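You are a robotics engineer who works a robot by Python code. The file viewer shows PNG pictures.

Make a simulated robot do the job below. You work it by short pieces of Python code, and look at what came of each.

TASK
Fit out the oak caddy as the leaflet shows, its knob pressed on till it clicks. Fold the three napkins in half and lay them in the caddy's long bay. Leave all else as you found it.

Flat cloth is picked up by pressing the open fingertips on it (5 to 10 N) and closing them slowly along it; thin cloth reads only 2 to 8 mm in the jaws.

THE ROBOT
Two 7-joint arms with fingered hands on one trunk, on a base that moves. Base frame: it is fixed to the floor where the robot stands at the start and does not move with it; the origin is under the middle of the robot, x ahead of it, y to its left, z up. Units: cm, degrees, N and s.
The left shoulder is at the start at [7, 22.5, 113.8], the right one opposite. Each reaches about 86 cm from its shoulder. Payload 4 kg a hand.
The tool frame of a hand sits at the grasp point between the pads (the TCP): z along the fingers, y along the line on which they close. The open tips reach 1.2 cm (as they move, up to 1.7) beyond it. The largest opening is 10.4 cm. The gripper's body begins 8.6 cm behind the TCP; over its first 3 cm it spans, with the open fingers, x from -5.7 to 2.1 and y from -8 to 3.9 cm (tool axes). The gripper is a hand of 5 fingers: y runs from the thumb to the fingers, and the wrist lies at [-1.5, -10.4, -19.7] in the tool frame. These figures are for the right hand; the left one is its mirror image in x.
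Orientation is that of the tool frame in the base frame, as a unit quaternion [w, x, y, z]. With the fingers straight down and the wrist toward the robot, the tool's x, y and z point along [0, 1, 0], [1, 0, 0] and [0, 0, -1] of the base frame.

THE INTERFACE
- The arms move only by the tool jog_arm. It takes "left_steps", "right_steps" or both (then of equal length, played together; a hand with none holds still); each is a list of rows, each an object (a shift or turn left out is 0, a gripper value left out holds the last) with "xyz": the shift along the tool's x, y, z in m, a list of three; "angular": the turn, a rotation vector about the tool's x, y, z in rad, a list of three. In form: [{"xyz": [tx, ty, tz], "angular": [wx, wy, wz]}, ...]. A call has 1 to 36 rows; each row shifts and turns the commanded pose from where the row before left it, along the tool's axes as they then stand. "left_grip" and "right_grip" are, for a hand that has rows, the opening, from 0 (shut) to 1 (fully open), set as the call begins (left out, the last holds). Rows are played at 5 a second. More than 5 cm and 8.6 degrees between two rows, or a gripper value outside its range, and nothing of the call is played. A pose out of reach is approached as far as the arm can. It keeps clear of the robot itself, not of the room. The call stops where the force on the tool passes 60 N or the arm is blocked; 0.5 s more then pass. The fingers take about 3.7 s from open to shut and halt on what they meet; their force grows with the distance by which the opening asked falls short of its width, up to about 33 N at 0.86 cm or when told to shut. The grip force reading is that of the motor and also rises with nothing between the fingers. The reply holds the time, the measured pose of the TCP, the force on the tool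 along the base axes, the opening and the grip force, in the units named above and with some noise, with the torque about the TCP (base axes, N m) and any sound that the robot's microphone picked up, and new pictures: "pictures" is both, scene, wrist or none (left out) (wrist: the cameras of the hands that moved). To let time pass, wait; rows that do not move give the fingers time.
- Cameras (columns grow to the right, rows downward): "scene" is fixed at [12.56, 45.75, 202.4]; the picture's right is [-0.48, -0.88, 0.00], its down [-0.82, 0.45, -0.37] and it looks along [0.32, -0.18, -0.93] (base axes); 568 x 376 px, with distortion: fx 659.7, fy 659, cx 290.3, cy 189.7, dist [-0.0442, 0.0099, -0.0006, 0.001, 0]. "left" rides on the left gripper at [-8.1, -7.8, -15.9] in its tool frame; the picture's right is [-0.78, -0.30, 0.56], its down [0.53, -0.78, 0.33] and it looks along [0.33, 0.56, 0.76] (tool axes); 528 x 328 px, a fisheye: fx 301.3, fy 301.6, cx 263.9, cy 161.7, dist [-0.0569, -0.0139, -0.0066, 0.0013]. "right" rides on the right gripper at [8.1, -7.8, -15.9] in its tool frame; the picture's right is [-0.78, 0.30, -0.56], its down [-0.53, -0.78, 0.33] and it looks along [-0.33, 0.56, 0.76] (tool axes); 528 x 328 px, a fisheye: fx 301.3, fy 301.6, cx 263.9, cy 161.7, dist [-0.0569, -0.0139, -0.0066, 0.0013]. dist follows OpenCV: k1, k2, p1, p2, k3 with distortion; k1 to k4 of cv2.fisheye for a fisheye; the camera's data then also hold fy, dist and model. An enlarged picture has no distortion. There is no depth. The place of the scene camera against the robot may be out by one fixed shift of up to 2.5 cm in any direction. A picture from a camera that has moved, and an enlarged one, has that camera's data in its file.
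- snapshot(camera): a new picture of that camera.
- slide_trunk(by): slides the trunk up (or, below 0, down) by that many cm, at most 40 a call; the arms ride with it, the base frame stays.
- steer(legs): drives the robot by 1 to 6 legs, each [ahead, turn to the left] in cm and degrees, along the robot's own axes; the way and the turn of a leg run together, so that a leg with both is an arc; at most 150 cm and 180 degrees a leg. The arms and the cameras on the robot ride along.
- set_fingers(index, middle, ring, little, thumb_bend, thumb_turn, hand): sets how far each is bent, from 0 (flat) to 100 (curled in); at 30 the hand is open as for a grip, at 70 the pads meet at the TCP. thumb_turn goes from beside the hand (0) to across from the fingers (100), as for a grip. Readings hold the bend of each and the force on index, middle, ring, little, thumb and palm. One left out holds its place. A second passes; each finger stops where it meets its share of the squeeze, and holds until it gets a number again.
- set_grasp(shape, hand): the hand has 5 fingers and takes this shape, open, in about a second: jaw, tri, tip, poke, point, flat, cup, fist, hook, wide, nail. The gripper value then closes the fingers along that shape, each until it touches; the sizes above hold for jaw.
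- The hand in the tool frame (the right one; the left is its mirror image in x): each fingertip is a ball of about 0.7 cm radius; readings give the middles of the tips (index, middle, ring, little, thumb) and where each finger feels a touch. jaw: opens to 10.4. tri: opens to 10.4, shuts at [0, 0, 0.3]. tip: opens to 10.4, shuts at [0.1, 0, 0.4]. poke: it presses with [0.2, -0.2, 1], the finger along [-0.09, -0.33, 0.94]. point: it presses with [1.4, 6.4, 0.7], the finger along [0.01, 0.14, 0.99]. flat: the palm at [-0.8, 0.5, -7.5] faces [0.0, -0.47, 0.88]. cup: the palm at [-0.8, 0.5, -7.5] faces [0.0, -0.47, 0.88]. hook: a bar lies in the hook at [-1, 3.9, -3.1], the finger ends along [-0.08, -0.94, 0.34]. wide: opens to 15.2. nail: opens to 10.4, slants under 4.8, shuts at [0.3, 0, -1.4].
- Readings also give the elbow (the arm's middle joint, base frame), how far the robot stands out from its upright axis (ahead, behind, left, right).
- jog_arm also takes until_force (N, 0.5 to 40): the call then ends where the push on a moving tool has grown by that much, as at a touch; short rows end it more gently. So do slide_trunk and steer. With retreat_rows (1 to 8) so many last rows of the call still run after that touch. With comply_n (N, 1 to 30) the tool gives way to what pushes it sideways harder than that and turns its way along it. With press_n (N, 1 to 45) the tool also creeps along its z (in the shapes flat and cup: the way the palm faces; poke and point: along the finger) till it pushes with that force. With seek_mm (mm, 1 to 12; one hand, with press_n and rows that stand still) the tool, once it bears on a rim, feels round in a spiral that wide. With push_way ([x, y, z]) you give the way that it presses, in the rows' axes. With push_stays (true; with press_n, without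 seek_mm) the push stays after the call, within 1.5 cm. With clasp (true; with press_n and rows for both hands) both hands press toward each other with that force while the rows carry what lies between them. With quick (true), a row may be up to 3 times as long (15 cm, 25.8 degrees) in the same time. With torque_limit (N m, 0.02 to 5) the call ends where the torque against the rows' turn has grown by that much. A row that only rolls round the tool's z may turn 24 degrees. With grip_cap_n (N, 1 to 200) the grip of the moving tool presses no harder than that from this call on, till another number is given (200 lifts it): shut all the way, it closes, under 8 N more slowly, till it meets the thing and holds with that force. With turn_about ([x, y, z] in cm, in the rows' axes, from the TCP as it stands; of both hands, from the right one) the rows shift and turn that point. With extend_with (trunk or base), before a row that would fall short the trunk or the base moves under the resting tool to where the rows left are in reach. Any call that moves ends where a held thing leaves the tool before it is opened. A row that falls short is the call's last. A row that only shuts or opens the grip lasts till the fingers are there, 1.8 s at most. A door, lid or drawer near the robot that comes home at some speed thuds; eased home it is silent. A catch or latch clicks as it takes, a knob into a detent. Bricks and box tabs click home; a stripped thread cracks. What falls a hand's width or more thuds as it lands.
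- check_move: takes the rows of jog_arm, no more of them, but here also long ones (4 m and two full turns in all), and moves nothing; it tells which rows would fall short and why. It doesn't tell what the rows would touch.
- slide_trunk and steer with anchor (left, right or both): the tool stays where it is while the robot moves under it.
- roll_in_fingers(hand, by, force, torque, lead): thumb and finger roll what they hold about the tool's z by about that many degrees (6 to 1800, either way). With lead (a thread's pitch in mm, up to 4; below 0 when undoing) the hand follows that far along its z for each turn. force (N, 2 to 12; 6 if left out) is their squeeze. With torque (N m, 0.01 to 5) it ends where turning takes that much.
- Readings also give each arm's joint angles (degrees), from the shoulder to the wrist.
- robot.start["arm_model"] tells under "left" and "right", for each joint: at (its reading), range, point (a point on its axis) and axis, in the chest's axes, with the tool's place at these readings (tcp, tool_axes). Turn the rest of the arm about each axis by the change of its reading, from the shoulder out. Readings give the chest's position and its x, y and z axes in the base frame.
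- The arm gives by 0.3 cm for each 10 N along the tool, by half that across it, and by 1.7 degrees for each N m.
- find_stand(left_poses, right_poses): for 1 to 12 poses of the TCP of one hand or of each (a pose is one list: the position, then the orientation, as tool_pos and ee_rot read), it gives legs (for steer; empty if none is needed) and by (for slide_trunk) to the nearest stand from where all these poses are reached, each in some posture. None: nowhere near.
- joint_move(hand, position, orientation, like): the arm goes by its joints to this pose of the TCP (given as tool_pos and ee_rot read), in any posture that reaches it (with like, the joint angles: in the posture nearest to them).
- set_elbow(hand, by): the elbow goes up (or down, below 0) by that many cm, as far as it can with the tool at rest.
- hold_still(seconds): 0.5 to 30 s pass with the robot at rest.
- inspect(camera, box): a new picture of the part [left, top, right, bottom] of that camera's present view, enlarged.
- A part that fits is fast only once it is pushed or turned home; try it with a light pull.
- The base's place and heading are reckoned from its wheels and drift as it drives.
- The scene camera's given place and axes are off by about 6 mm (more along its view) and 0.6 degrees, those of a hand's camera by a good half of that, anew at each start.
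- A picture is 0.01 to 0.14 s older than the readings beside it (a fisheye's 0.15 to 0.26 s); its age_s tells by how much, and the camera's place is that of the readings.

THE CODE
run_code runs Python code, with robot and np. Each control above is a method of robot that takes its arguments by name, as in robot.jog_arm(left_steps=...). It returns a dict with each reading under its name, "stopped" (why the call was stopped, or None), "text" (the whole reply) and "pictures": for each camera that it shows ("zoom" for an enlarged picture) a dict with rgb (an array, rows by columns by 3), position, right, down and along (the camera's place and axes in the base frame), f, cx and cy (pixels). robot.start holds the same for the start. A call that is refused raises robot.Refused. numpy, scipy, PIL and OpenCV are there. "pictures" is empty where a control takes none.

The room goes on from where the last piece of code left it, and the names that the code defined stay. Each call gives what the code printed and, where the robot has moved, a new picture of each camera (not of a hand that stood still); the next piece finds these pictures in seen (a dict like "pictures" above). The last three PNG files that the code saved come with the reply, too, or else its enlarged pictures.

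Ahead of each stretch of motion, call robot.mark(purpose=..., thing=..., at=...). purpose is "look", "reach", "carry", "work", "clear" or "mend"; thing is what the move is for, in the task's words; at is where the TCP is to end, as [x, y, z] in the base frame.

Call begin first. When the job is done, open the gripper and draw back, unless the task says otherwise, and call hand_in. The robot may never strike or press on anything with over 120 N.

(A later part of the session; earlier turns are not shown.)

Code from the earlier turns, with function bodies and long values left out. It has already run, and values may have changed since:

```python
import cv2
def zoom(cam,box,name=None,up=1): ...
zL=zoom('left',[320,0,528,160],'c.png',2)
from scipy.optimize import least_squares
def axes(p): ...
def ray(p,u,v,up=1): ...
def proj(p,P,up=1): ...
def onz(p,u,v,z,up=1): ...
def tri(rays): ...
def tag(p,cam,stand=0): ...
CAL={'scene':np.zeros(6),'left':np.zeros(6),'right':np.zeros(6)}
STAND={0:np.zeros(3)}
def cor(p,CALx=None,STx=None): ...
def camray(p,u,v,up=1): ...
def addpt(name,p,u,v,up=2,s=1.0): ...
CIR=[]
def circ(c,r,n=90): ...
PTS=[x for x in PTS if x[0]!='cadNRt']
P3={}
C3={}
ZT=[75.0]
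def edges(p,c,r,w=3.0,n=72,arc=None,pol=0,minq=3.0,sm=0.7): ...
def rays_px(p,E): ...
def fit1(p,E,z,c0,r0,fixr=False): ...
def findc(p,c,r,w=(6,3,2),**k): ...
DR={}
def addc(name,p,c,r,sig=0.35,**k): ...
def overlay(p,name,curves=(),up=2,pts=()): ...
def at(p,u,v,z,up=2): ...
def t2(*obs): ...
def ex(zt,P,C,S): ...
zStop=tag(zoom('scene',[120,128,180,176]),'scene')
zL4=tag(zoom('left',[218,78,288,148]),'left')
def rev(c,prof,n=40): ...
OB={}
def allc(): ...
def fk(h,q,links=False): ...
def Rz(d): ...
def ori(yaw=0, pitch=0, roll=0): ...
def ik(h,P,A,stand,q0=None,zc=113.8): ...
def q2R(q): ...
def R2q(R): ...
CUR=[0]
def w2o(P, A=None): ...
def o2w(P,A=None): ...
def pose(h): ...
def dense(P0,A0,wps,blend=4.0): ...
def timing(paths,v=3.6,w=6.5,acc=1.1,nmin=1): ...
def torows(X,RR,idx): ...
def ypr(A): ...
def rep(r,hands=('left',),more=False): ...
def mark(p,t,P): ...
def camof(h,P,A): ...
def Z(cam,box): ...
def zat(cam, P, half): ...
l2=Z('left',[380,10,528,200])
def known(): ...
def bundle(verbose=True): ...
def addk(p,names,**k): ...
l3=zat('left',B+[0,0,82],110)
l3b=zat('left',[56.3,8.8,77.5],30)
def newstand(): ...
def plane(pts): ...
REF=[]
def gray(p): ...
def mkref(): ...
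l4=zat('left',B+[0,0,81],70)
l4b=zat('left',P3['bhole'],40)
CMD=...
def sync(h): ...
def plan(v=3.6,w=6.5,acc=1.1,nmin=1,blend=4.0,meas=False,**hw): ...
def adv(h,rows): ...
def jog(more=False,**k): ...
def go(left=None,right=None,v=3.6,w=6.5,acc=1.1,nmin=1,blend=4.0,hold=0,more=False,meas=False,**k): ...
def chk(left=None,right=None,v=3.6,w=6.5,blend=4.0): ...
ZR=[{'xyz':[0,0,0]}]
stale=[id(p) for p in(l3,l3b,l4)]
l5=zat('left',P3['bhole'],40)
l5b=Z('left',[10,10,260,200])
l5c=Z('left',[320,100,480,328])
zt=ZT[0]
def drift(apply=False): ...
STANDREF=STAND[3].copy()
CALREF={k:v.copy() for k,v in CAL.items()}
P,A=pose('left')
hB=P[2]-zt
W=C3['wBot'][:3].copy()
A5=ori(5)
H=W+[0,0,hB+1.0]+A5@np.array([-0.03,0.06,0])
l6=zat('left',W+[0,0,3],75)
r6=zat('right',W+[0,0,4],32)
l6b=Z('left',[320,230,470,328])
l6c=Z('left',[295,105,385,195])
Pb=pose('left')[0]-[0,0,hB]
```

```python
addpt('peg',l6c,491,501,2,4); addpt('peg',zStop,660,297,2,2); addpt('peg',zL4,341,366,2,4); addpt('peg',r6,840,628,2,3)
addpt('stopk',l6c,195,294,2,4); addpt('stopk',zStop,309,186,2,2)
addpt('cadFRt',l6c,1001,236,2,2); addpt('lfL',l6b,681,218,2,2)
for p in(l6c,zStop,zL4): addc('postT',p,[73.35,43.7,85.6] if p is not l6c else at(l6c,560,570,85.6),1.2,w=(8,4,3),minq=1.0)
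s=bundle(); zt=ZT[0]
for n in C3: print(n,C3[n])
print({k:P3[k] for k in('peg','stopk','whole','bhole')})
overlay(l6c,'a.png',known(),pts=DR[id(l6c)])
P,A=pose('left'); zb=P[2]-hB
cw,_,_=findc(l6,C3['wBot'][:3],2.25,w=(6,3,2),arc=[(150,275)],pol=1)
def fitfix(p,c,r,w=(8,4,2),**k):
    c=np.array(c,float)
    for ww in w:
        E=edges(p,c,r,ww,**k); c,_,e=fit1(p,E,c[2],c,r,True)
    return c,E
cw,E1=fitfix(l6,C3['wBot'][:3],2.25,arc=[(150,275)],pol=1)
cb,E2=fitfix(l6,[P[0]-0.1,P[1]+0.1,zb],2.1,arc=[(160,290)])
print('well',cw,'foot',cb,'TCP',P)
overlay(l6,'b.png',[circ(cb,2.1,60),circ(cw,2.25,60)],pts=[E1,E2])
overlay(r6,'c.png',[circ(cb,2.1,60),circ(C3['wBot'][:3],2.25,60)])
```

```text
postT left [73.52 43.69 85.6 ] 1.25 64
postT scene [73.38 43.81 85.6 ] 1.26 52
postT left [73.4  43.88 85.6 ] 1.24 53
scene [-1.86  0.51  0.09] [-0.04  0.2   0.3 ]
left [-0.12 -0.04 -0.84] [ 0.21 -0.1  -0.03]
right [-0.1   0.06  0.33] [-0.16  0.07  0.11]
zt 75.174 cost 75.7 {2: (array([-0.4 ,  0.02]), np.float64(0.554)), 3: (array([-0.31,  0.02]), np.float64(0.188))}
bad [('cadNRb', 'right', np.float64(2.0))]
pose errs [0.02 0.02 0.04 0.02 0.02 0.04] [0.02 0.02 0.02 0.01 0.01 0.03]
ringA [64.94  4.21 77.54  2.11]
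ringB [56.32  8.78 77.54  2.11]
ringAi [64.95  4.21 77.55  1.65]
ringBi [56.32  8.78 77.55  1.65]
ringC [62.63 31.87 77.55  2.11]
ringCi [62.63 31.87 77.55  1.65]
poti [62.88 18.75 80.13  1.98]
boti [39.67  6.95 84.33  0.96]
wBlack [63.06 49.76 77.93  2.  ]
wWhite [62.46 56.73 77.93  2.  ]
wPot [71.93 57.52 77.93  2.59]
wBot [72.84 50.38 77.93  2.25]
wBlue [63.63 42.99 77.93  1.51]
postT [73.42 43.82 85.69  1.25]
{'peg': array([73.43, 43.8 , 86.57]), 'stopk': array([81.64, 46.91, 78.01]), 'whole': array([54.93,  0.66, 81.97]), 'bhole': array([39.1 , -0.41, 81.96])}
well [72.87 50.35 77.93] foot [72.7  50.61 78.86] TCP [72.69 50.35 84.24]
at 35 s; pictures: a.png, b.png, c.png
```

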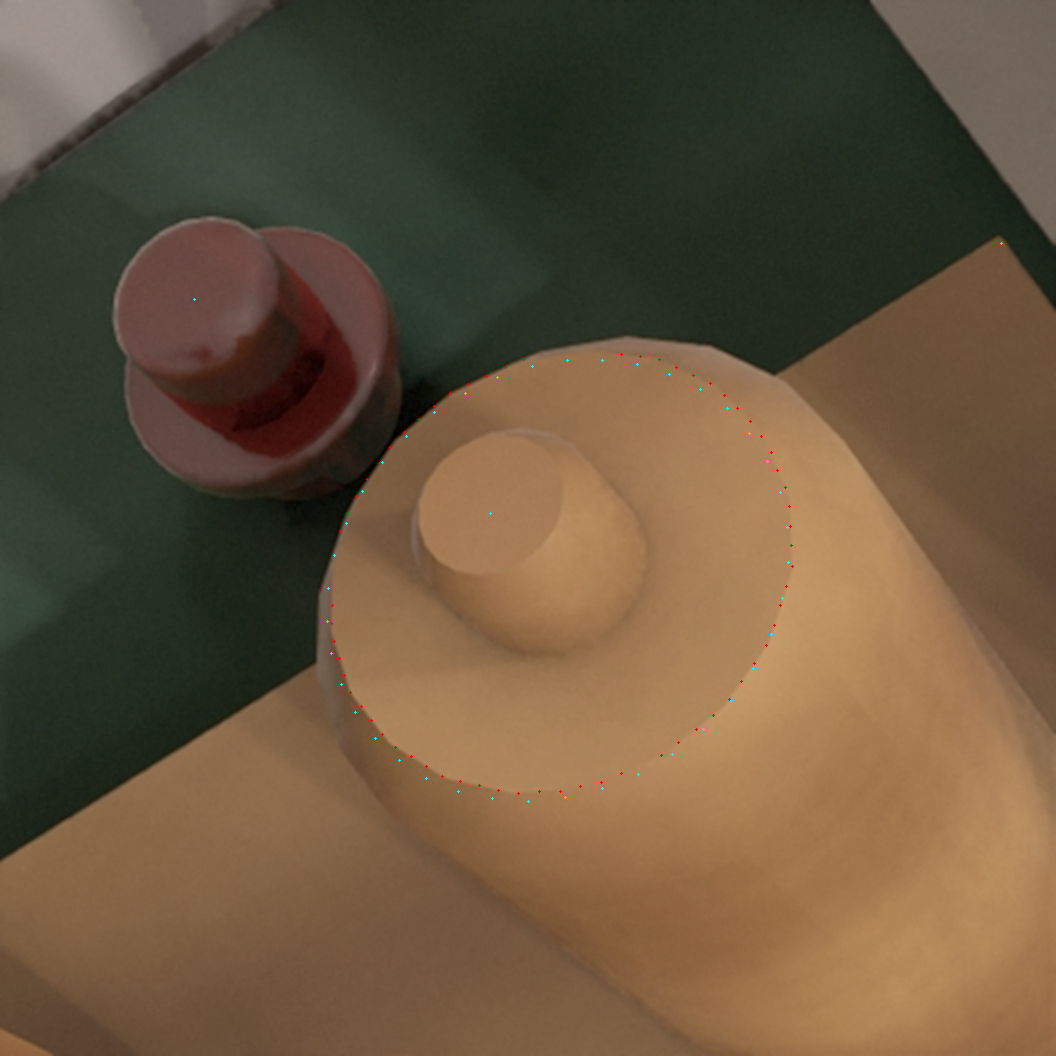

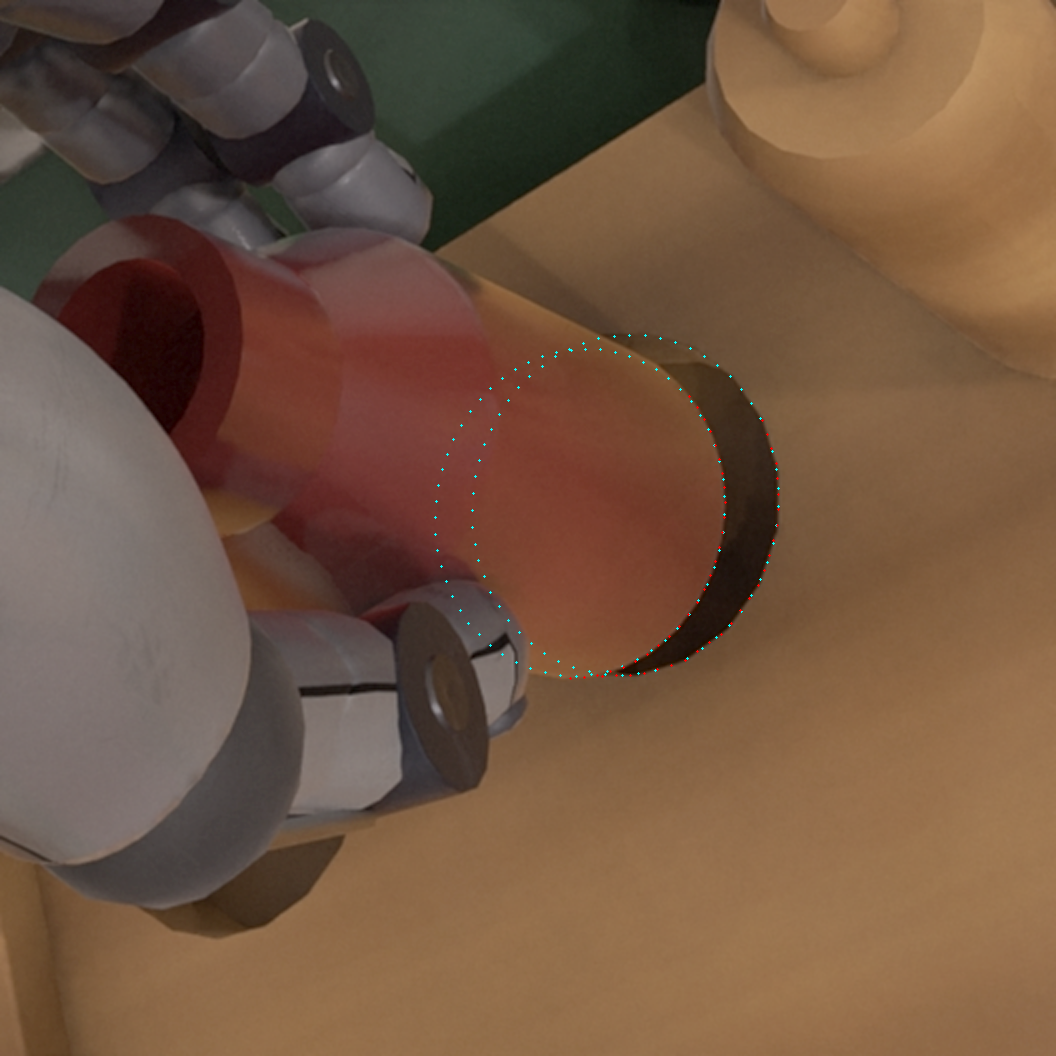

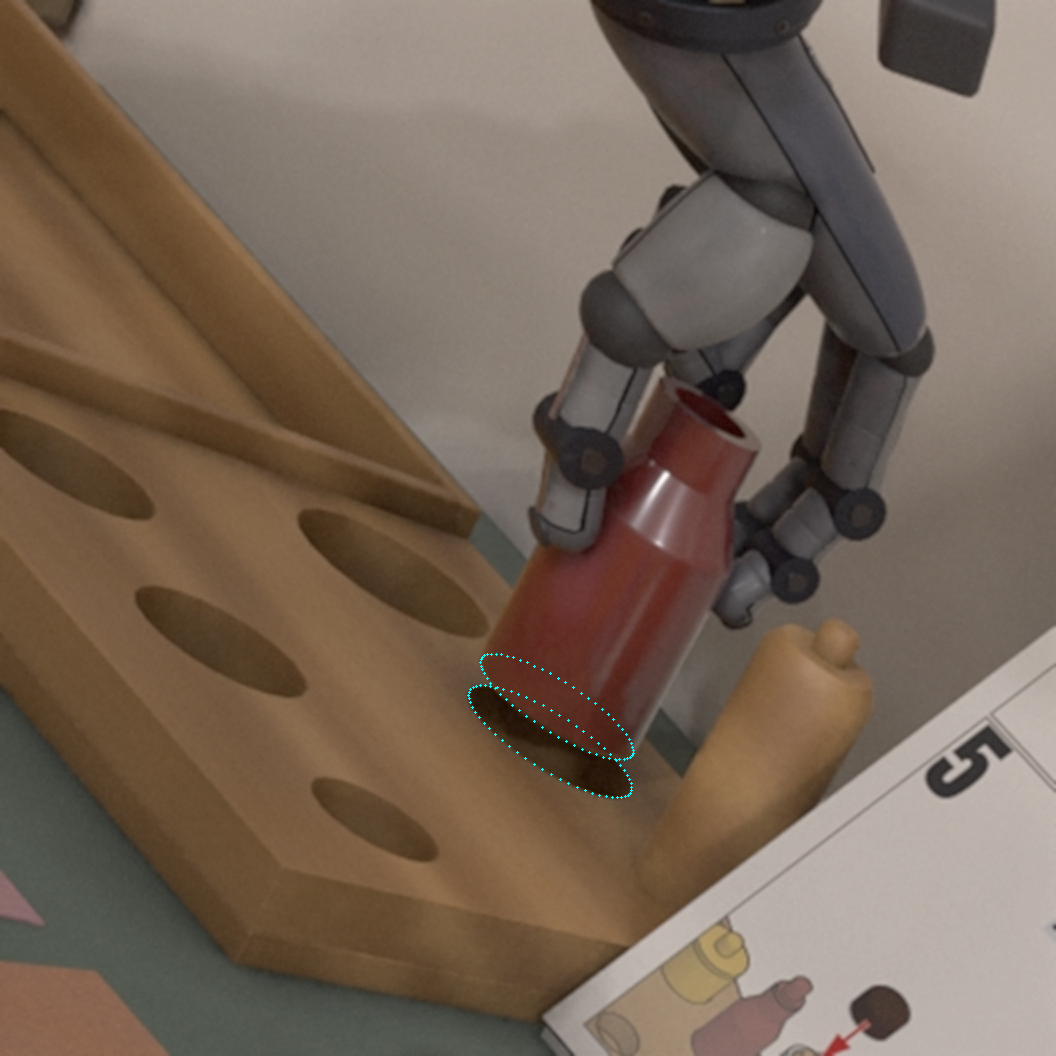

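```python
def lower(d,dz,first=0.5,uf=6,v=0.5,**k):
    # shift sideways by d during the first part of the descent, then straight down
    P,A=o2w(*CMD['left'])
    return go(left=[(P+[d[0],d[1],-first],A,0.15),(P+[d[0],d[1],-dz],A)],v=v,acc=0.25,until_force=uf,**k)
d=cw-cb
r=lower(d,3.0,more=True)
print('foot z',pose('left')[0][2]-hB)
overlay(zat('right',W+[0,0,4],32),'a.png')
```

```text
t=36.6 left [72.88 50.09 81.5 ] [5.1 0.  0.2] F [0.1, -0.1, 0.7] open 3.43 ff [5.3, 5.8, 0.0, 0.1, 10.9, 0.1] | stop: None
   tips [[-0.76, 2.33, 0.38], [0.86, 2.41, 0.41], [2.54, -0.38, -6.62], [3.68, -0.57, -7.15], [-0.01, -2.68, 0.36]] bend [58.0, 57.0, 100.0, 100.0, 56.0, 100.0] q [36.0, 64.1, -38.4, 87.5, 45.4, -60.5, 42.1] elb [35.2, 64.6, 102.2] chest [3.22, 20.39, 113.8]
   extra {'left_touch': [[-0.74, 1.9, 0.38], [0.76, 1.95, 0.41], None, None, [0.04, -2.18, 0.36]], "left joints allow a turn about the tool's z of": [100.0, -120.0], 'stops so far': 2}
foot z 76.11539202978045
at 37 s; pictures: scene, left, a.png
```

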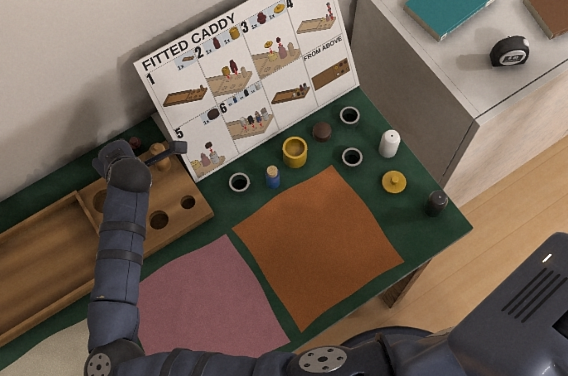

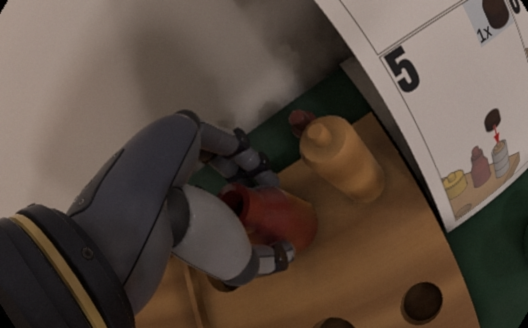

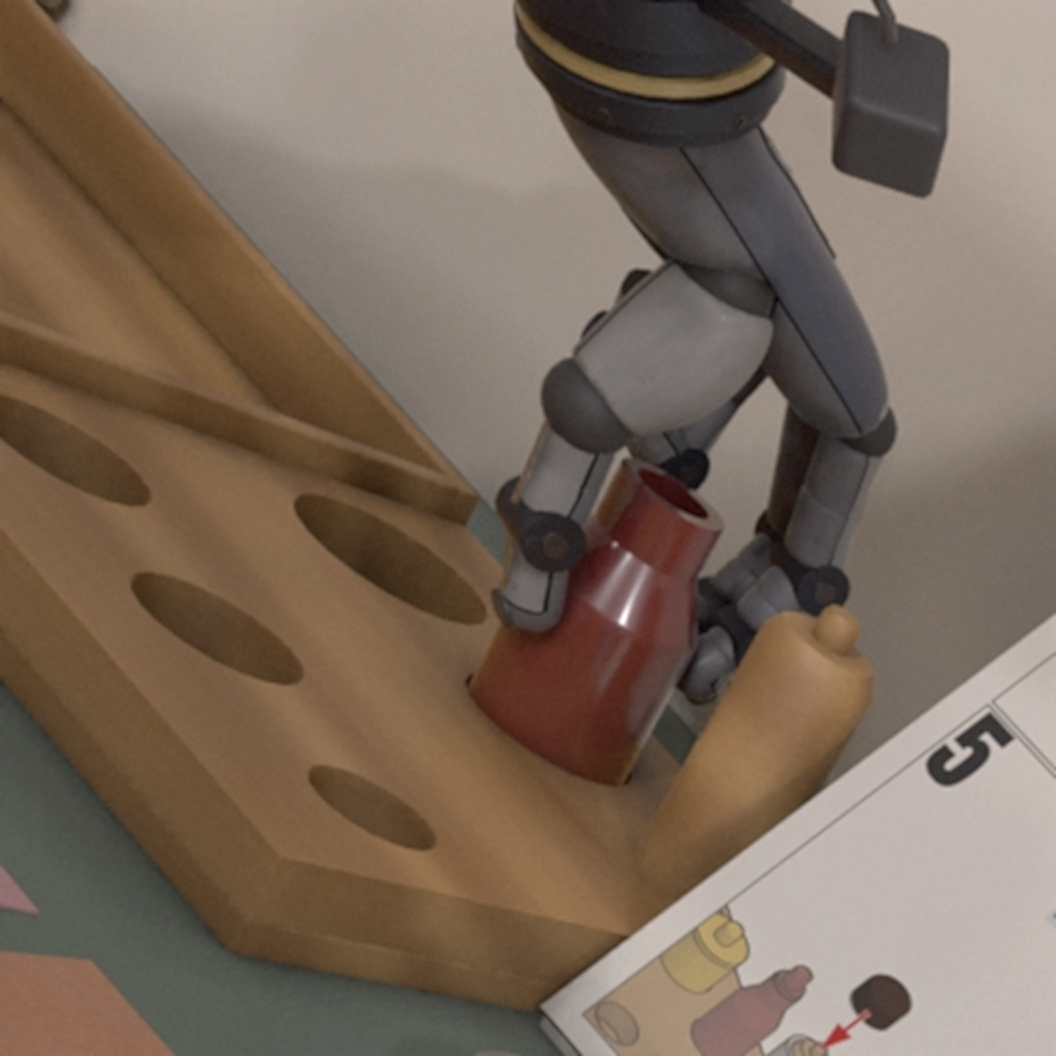

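```python
P,A=o2w(*CMD['left'])
mark('clear','red bottle',P+[0,0,8])
r=jog(left_steps=ZR,left_grip=0.68)
Pt=np.r_[C3['poti'][:2],79.45]; Ap=ori(-8); G=Pt-Ap@np.array([0.08,-0.08,0])
mark('reach','yellow pot',G)
r=go(left=[(P+[0,0,9.5],A,2.5),([63,40,91],ori(0),6),(G+[0,0,7],Ap,4),(G,Ap)],hold=2,more=True)
l7=zat('left',Pt,80); overlay(l7,'a.png',known()+rev(Pt,OB['pot'][1]))
s7=zat('scene',[72.8,50.4,82],32); overlay(s7,'b.png',[circ([72.84,50.38,85.15],0.96,40)])
```

```text
t=38.1 left [72.79 50.12 81.29] [5.1 0.  0.2] F [0.0, -0.1, 0.4] open 7.24 ff [0.0, 0.0, 0.0, 0.1, 0.0, 0.0] | stop: None
   extra {'left_mean force': [0.25, -0.24, 1.05], 'right_mean force': [-0.69, -0.6, -0.51], "left joints allow a turn about the tool's z of": [100.0, -120.0], 'stops so far': 2}
t=42.3 left [62.83 18.56 79.45] [-7.9 -0.3 -0.2] F [0.6, -1.0, 2.1] open 7.28 ff [0.1, 0.0, 0.0, 0.0, 0.1, 0.0] | stop: None
   tips [[-0.93, 4.27, 0.39], [0.86, 4.17, 0.4], [2.45, -0.72, -5.51], [3.6, -0.83, -6.13], [-0.01, -4.32, 0.31]] bend [43.0, 43.0, 95.0, 96.0, 42.0, 99.0] q [44.8, 33.5, -55.9, 101.9, 22.7, -83.2, 61.4] elb [41.5, 49.7, 94.5] chest [3.23, 20.4, 113.84]
   extra {'left_mean force': [0.81, -0.56, 1.98], 'right_mean force': [-1.14, -0.2, -0.04], "left joints allow a turn about the tool's z of": [200.0, -50.0], 'stops so far': 2}
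at 42 s; pictures: scene, left, a.png, b.png
```

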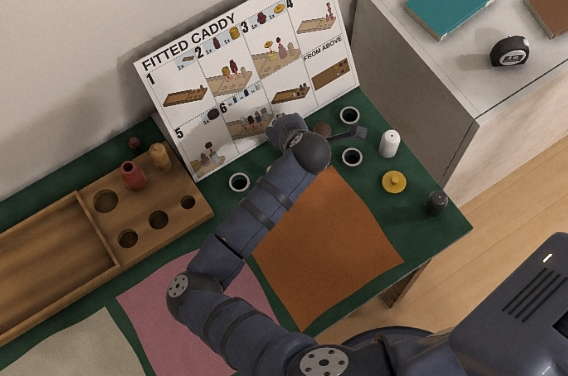

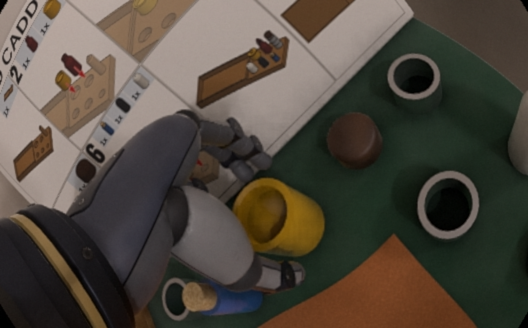

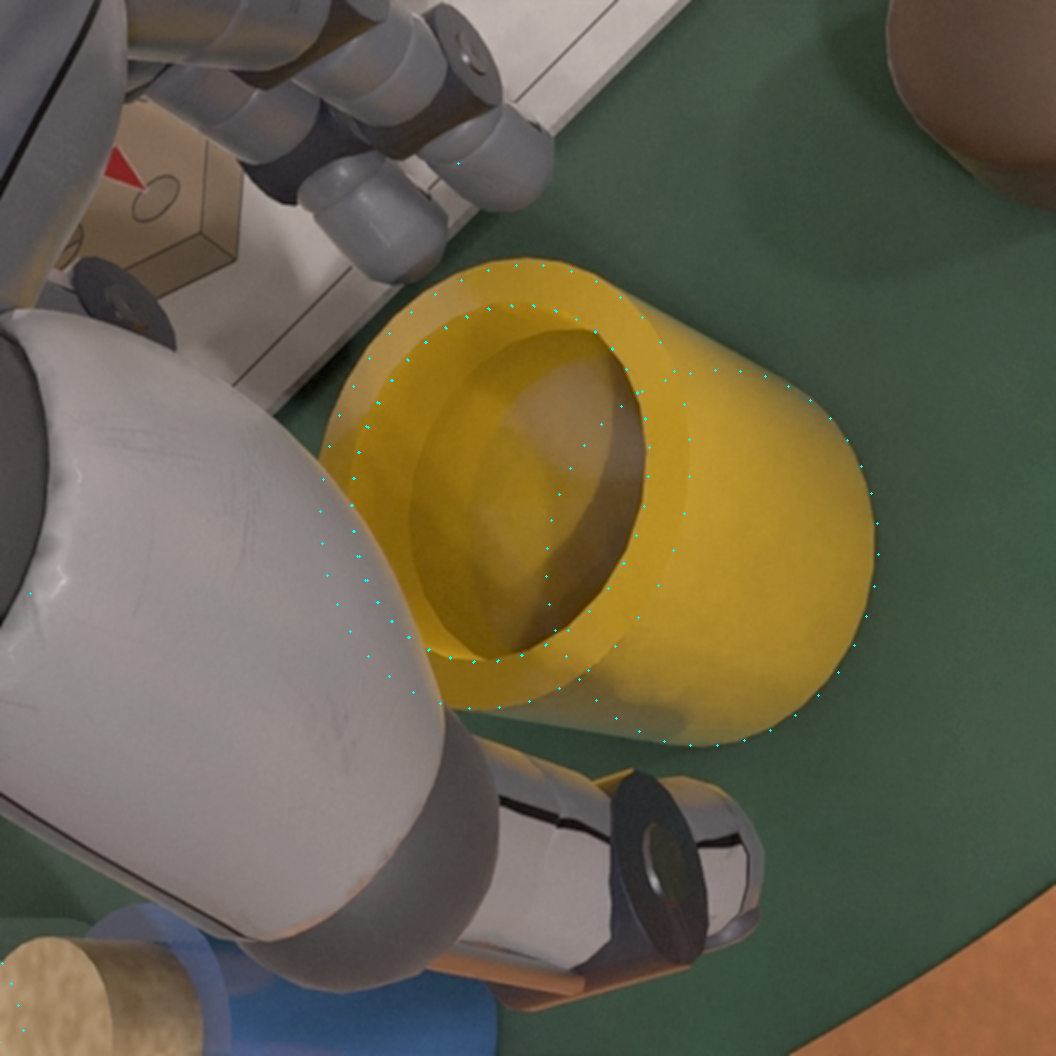

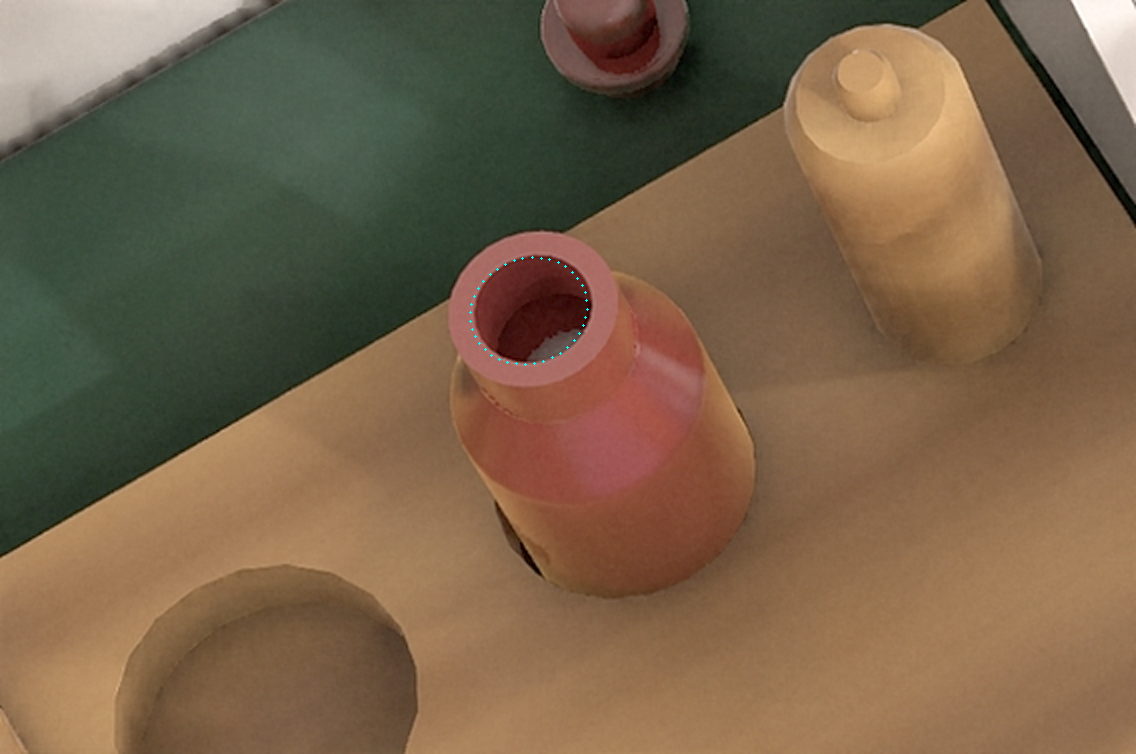

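```python
l7b=Z('left',[320,35,500,250]); 
addk(l7b,['ringA','ringAi','ringB','ringBi'],w=(4,2)); addk(l7,['poti'],w=(4,2),arc=[(190,300)]) if False else None
l7k=zat('left',[64.8,11.1,76.5],42); l7bl=zat('left',[60.1,25.45,79],50)
overlay(l7k,'c.png',rev(*OB['knob']))
r=jog(True,left_steps=ZR,left_grip=0.0,grip_cap_n=12)
P,A=pose('left'); hP=P[2]-zt
W=C3['wPot'][:3].copy()
off=np.array([0.12,-0.08,0])
H=W+[0,0,hP+1.0]-A5@off
mark('carry','yellow pot into its well',H-[0,0,3])
r=go(left=[(P+[0,0,8.5],A,3),([62.5,56,88],A5,6),(H+[0,0,3],A5,2),(H,A5)],hold=2,more=True)
l8=zat('left',W+[0,0,3],75); r8=zat('right',W+[0,0,4],28)
P,A=pose('left'); zb=P[2]-hP
cw,E1=fitfix(l8,W,2.6,arc=[(150,275)],pol=1)
cb,E2=fitfix(l8,np.r_[(P+A@off)[:2],zb],2.45,arc=[(160,290)])
print('W',W,'well',cw,'foot',cb,'TCP',P)
overlay(l8,'a.png',[circ(cb,2.45,60),circ(cw,2.6,60)],pts=[E1,E2])
overlay(r8,'b.png',[circ(cb,2.45,60),circ(W,2.6,60)])
```

```text
ringA left [65.    4.24 77.54] 2.11 72
ringAi left [65.    4.23 77.55] 1.65 72
ringB left [56.37  8.8  77.54] 2.1 72
ringBi left [56.37  8.8  77.55] 1.66 72
t=44.4 left [62.85 18.56 79.45] [-7.9 -0.3 -0.2] F [0.4, -1.1, 1.7] open 4.22 ff [5.8, 5.3, 0.0, 0.0, 11.1, 0.0] | stop: None
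   tips [[-0.88, 2.57, 0.38], [0.95, 2.6, 0.35], [2.52, -0.71, -6.04], [3.63, -0.81, -6.58], [-0.05, -3.17, 0.29]] bend [56.0, 55.0, 98.0, 100.0, 54.0, 100.0] q [44.8, 33.5, -55.9, 101.9, 22.7, -83.1, 61.4] elb [41.5, 49.8, 94.5] chest [3.24, 20.39, 113.84]
   extra {'left_mean force': [0.66, -0.96, 1.98], 'left_touch': [[-0.66, 2.06, 0.37], [0.85, 2.24, 0.45], None, None, [-0.12, -2.75, 0.26]], 'right_mean force': [-1.15, -0.21, -0.04], "left joints allow a turn about the tool's z of": [200.0, -50.0], 'stops so far': 2}
t=48.8 left [72.04 57.29 83.2 ] [ 5.1 -0.1 -0.1] F [-1.0, -1.9, -1.4] open 4.18 ff [5.8, 5.1, 0.0, 0.0, 11.3, 0.0] | stop: None
   tips [[-0.84, 2.52, 0.35], [0.95, 2.6, 0.35], [2.5, -0.48, -6.48], [3.67, -0.55, -7.0], [-0.05, -3.17, 0.29]] bend [56.0, 55.0, 100.0, 100.0, 54.0, 100.0] q [32.7, 73.3, -37.0, 85.0, 56.4, -53.7, 34.6] elb [32.6, 67.6, 105.7] chest [3.26, 20.42, 113.76]
   extra {'left_mean force': [-0.58, -1.99, -1.38], 'left_touch': [[-0.66, 2.09, 0.47], [0.87, 2.2, 0.41], None, None, [-0.08, -2.67, 0.32]], 'right_mean force': [-0.42, -0.17, -0.2], "left joints allow a turn about the tool's z of": [90.0, -130.0], 'stops so far': 2}
W [71.93 57.52 77.93] well [71.98 57.53 77.93] foot [71.83 57.37 78.92] TCP [72.04 57.29 83.2 ]
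at 49 s; pictures: scene, left, c.png, a.png, b.png
```

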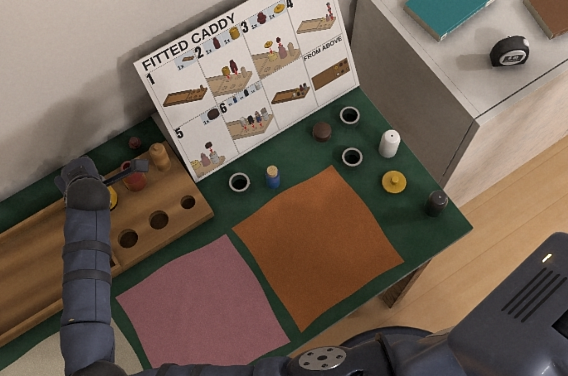

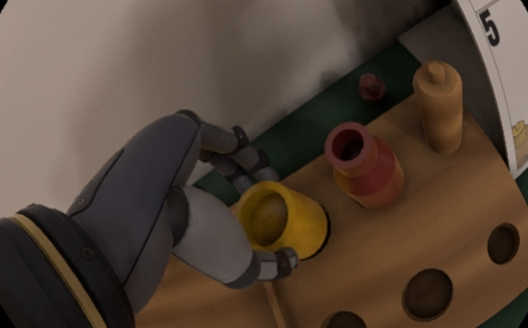

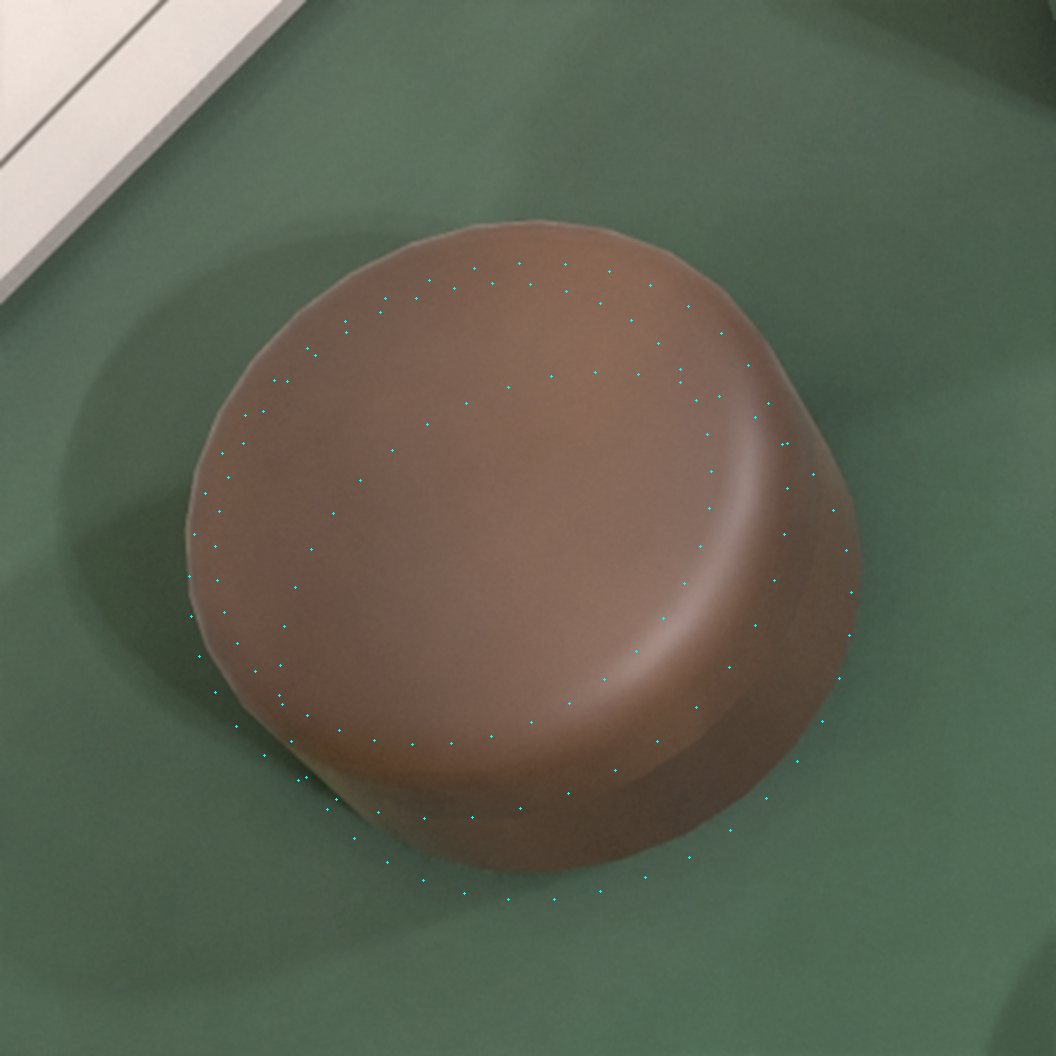

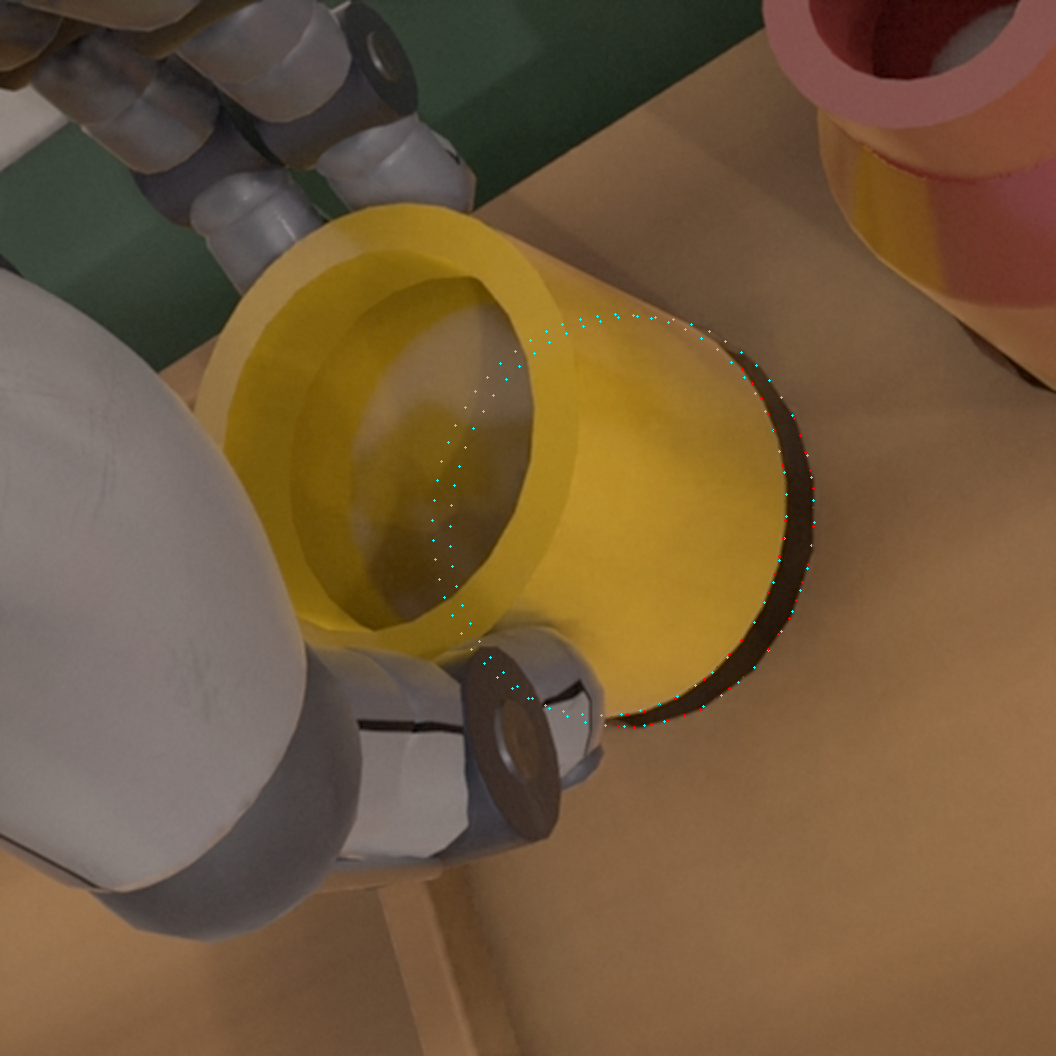

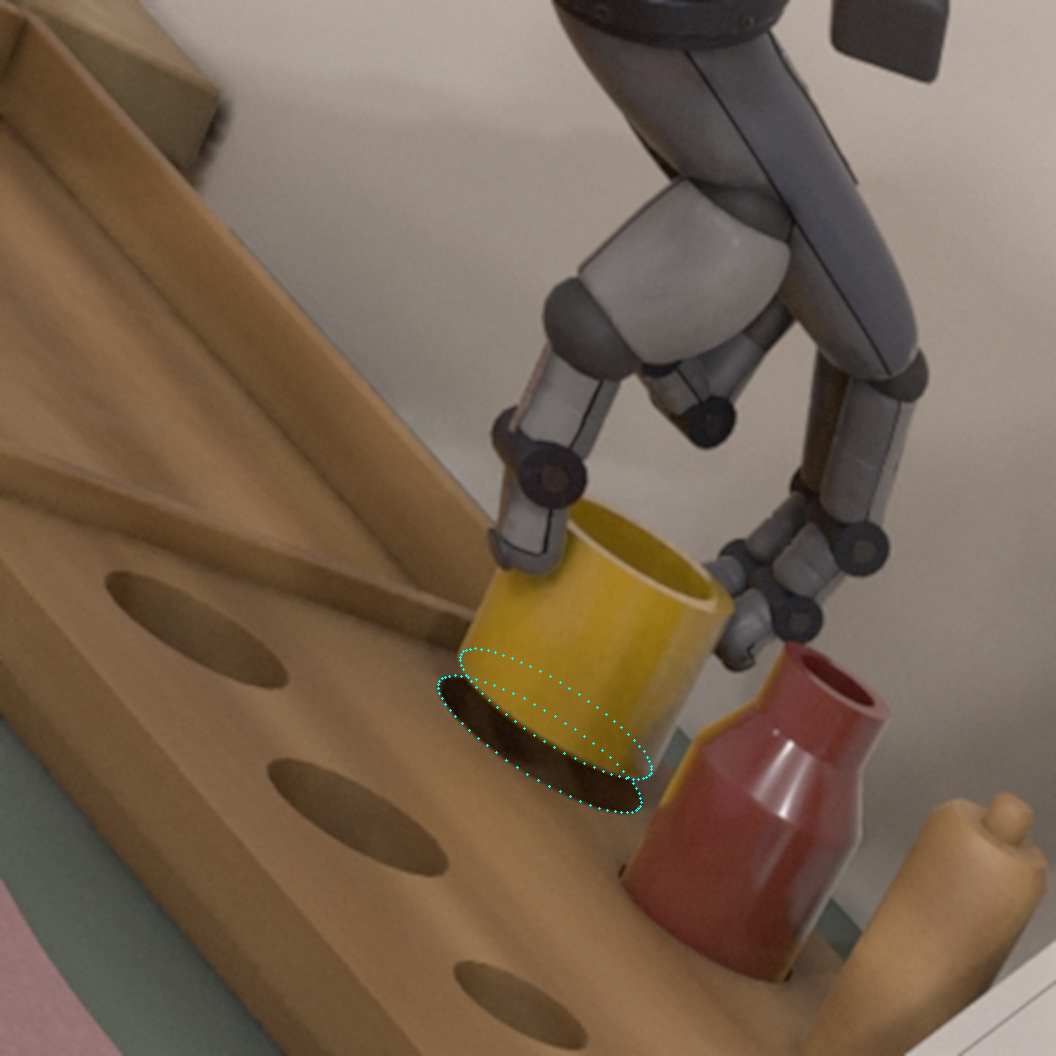

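```python
P,A=pose('left')
def intool(p,u,v,x,P,A):
    o,d=ray(cor(p),u,v,2); o=A.T@(o-P); d=A.T@d; return o+d*(x-o[0])/d[0]
for n,(u,v,x) in {'PIP':(860,548,-1.7),'DIP':(797,618,-1.6),'MCP':(905,375,-1.5),'MCPback':(928,385,-1),'PIPback':(888,555,-1),'thIP':(553,478,-0.9),'thIPback':(492,430,0),'thMCP':(585,320,-0.3),'thMCPback':(543,320,0),'thenar':(680,182,0),'cuff':(553,0,1),'ringDIP':(712,422,1.8),'palm':(760,330,0)}.items(): print(n,intool(r8,u,v,x,P,A))
l8b=Z('left',[315,50,475,210])
addc('botM',s7,[72.86,50.33,85.15],0.96,pol=1); addc('botM',l8b,[72.86,50.33,85.15],0.96,pol=1); addc('botM',r8,[72.86,50.33,85.15],0.96,pol=1,w=(3,2))
addc('postT',l8b,C3['postT'][:3],1.25,w=(4,3),minq=1.0)
l8c=Z('left',[390,215,528,328]); addk(l8c,['wBlack','wBlue'],w=(4,2))
overlay(l8b,'a.png',known(),pts=DR[id(l8b)])
r=lower(cw-cb-[0.02,0,0],3.0,hold=1,more=True)
print('foot z',pose('left')[0][2]-hP)
```

```text
PIP [-1.7   3.95 -3.61]
DIP [-1.6   3.34 -1.18]
MCP [-1.5   2.86 -8.11]
MCPback [-1.    4.09 -8.  ]
PIPback [-1.    5.51 -3.5 ]
thIP [-0.9  -4.1  -1.88]
thIPback [ 0.   -5.32 -2.07]
thMCP [-0.3  -4.65 -5.52]
thMCPback [ 0.   -5.36 -5.  ]
thenar [ 0.   -3.77 -9.35]
cuff [  1.    -7.63 -11.33]
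ringDIP [ 1.8   1.48 -3.88]
palm [ 0.   -0.09 -7.06]
botM scene [72.84 50.3  85.15] 0.97 72
botM left [72.9  50.33 85.15] 0.98 72
botM right [73.15 50.77 85.15] 0.94 62
postT left [73.46 43.8  85.69] 1.25 63
wBlack left [63.1  49.77 77.93] 1.99 63
wBlue left [63.68 42.99 77.93] 1.5 70
t=51.0 left [72.1  57.41 80.43] [ 5.1 -0.  -0.2] F [1.0, -1.8, 3.2] open 4.15 ff [6.2, 6.9, 0.0, 0.0, 12.2, 0.0] | stop: None
   tips [[-0.96, 2.49, 0.38], [0.81, 2.58, 0.43], [2.47, -0.36, -6.62], [3.7, -0.42, -7.14], [0.15, -3.22, 0.29]] bend [56.0, 56.0, 100.0, 100.0, 54.0, 100.0] q [30.7, 71.5, -37.7, 82.7, 54.7, -50.4, 34.9] elb [32.7, 67.2, 104.6] chest [3.22, 20.39, 113.77]
   extra {'left_touch': [[-0.69, 2.11, 0.4], [0.66, 2.15, 0.39], None, None, [-0.01, -2.7, 0.4]], "left joints allow a turn about the tool's z of": [80.0, -120.0], 'stops so far': 2}
foot z 76.15425286165589
at 51 s; pictures: scene, left, a.png
```

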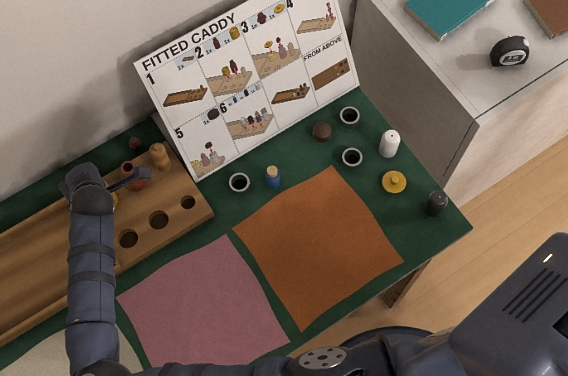

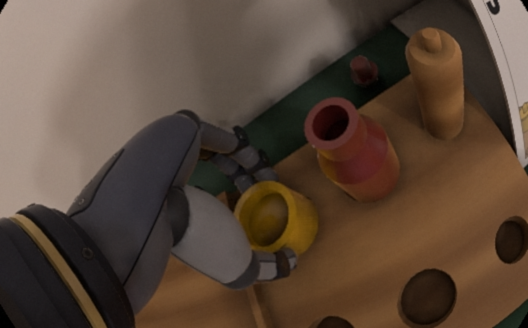

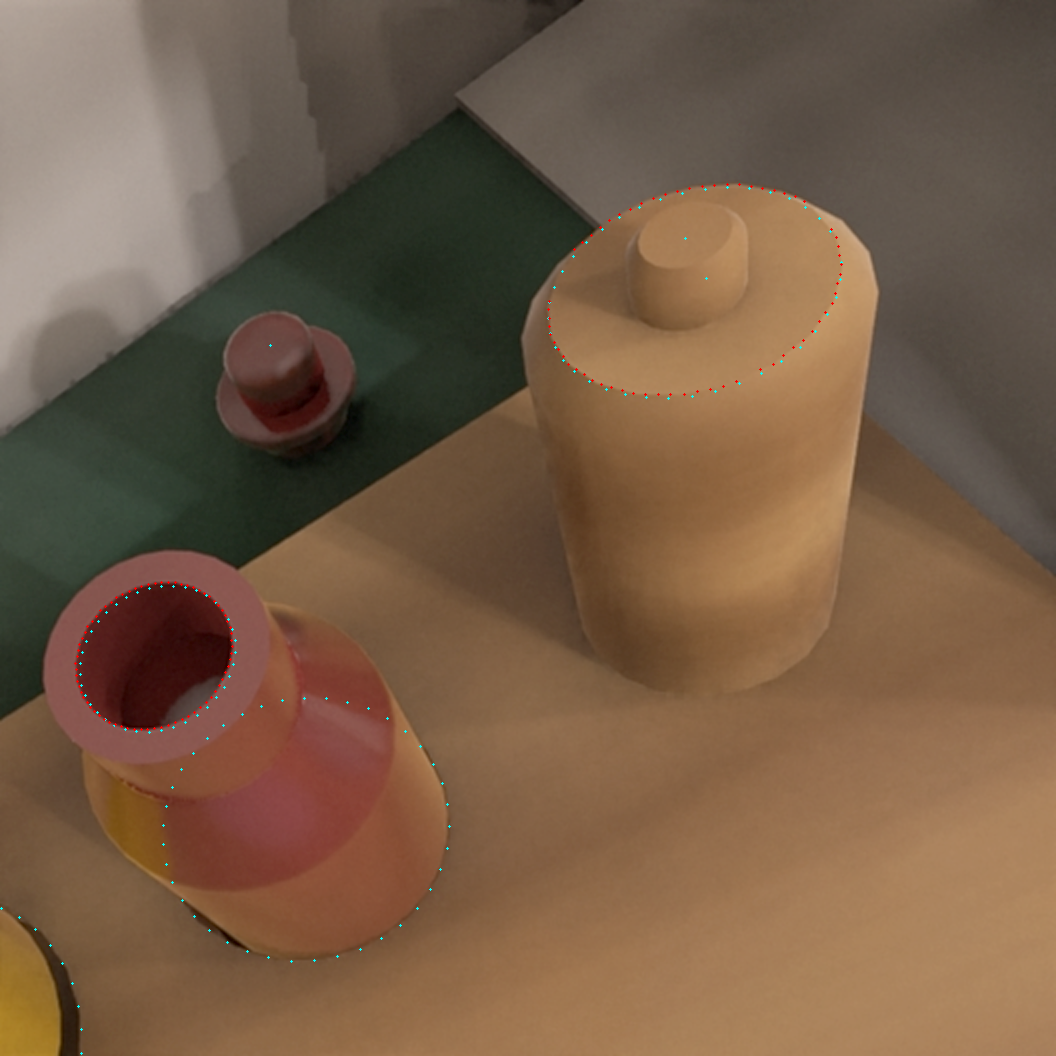

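```python
addpt('stopk',l8b,269,345,2,2); addpt('peg',l8b,684,235,2,2)
s=bundle(); zt=ZT[0]
for n in C3: print(n,C3[n])
print({k:P3[k] for k in('peg','stopk','whole','bhole')})
print('table back edge',at(l8b,0,435,zt),at(l8b,457,110,zt),at(l6c,0,203,zt),at(l6c,283,8,zt),at(zStop,0,140,zt))
r9=Z('right',[70,200,230,328]); overlay(r9,'a.png')
l9=zat('left',[86,50,75.2],25); overlay(l9,'b.png')
```

```text
scene [-1.78  0.42  0.09] [-0.09  0.17  0.3 ]
left [-0.1  -0.03 -0.83] [ 0.18 -0.1  -0.02]
right [-0.13  0.09  0.37] [-0.12  0.07  0.1 ]
zt 75.142 cost 94.4 {2: (array([-0.41,  0.03]), np.float64(0.549)), 3: (array([-0.33,  0.02]), np.float64(0.189))}
bad [('cadNRb', 'right', np.float64(1.9))]
pose errs [0.02 0.02 0.04 0.01 0.01 0.04 0.01 0.03] [0.02 0.02 0.03 0.02 0.02 0.03 0.04 0.01]
ringA [64.93  4.23 77.52  2.11]
ringB [56.3   8.79 77.52  2.11]
ringAi [64.93  4.23 77.53  1.65]
ringBi [56.3   8.79 77.52  1.65]
ringC [62.62 31.89 77.52  2.11]
ringCi [62.62 31.89 77.53  1.65]
poti [62.86 18.76 80.11  1.98]
boti [39.66  6.95 84.31  0.96]
wBlack [63.05 49.78 77.9   2.  ]
wWhite [62.46 56.75 77.9   2.  ]
wPot [71.92 57.54 77.9   2.59]
wBot [72.83 50.39 77.9   2.25]
wBlue [63.62 43.   77.9   1.5 ]
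postT [73.4  43.82 85.68  1.24]
botM [72.74 50.31 85.32  0.96]
{'peg': array([73.42, 43.81, 86.54]), 'stopk': array([81.67, 46.94, 77.91]), 'whole': array([54.92,  0.67, 81.95]), 'bhole': array([39.09, -0.41, 81.93])}
table back edge [85.74 52.71 75.14] [86.59 41.36 75.14] [85.98 49.15 75.14] [86.2  45.65 75.14] [85.89 50.33 75.14]
at 51 s; pictures: a.png, b.png
```

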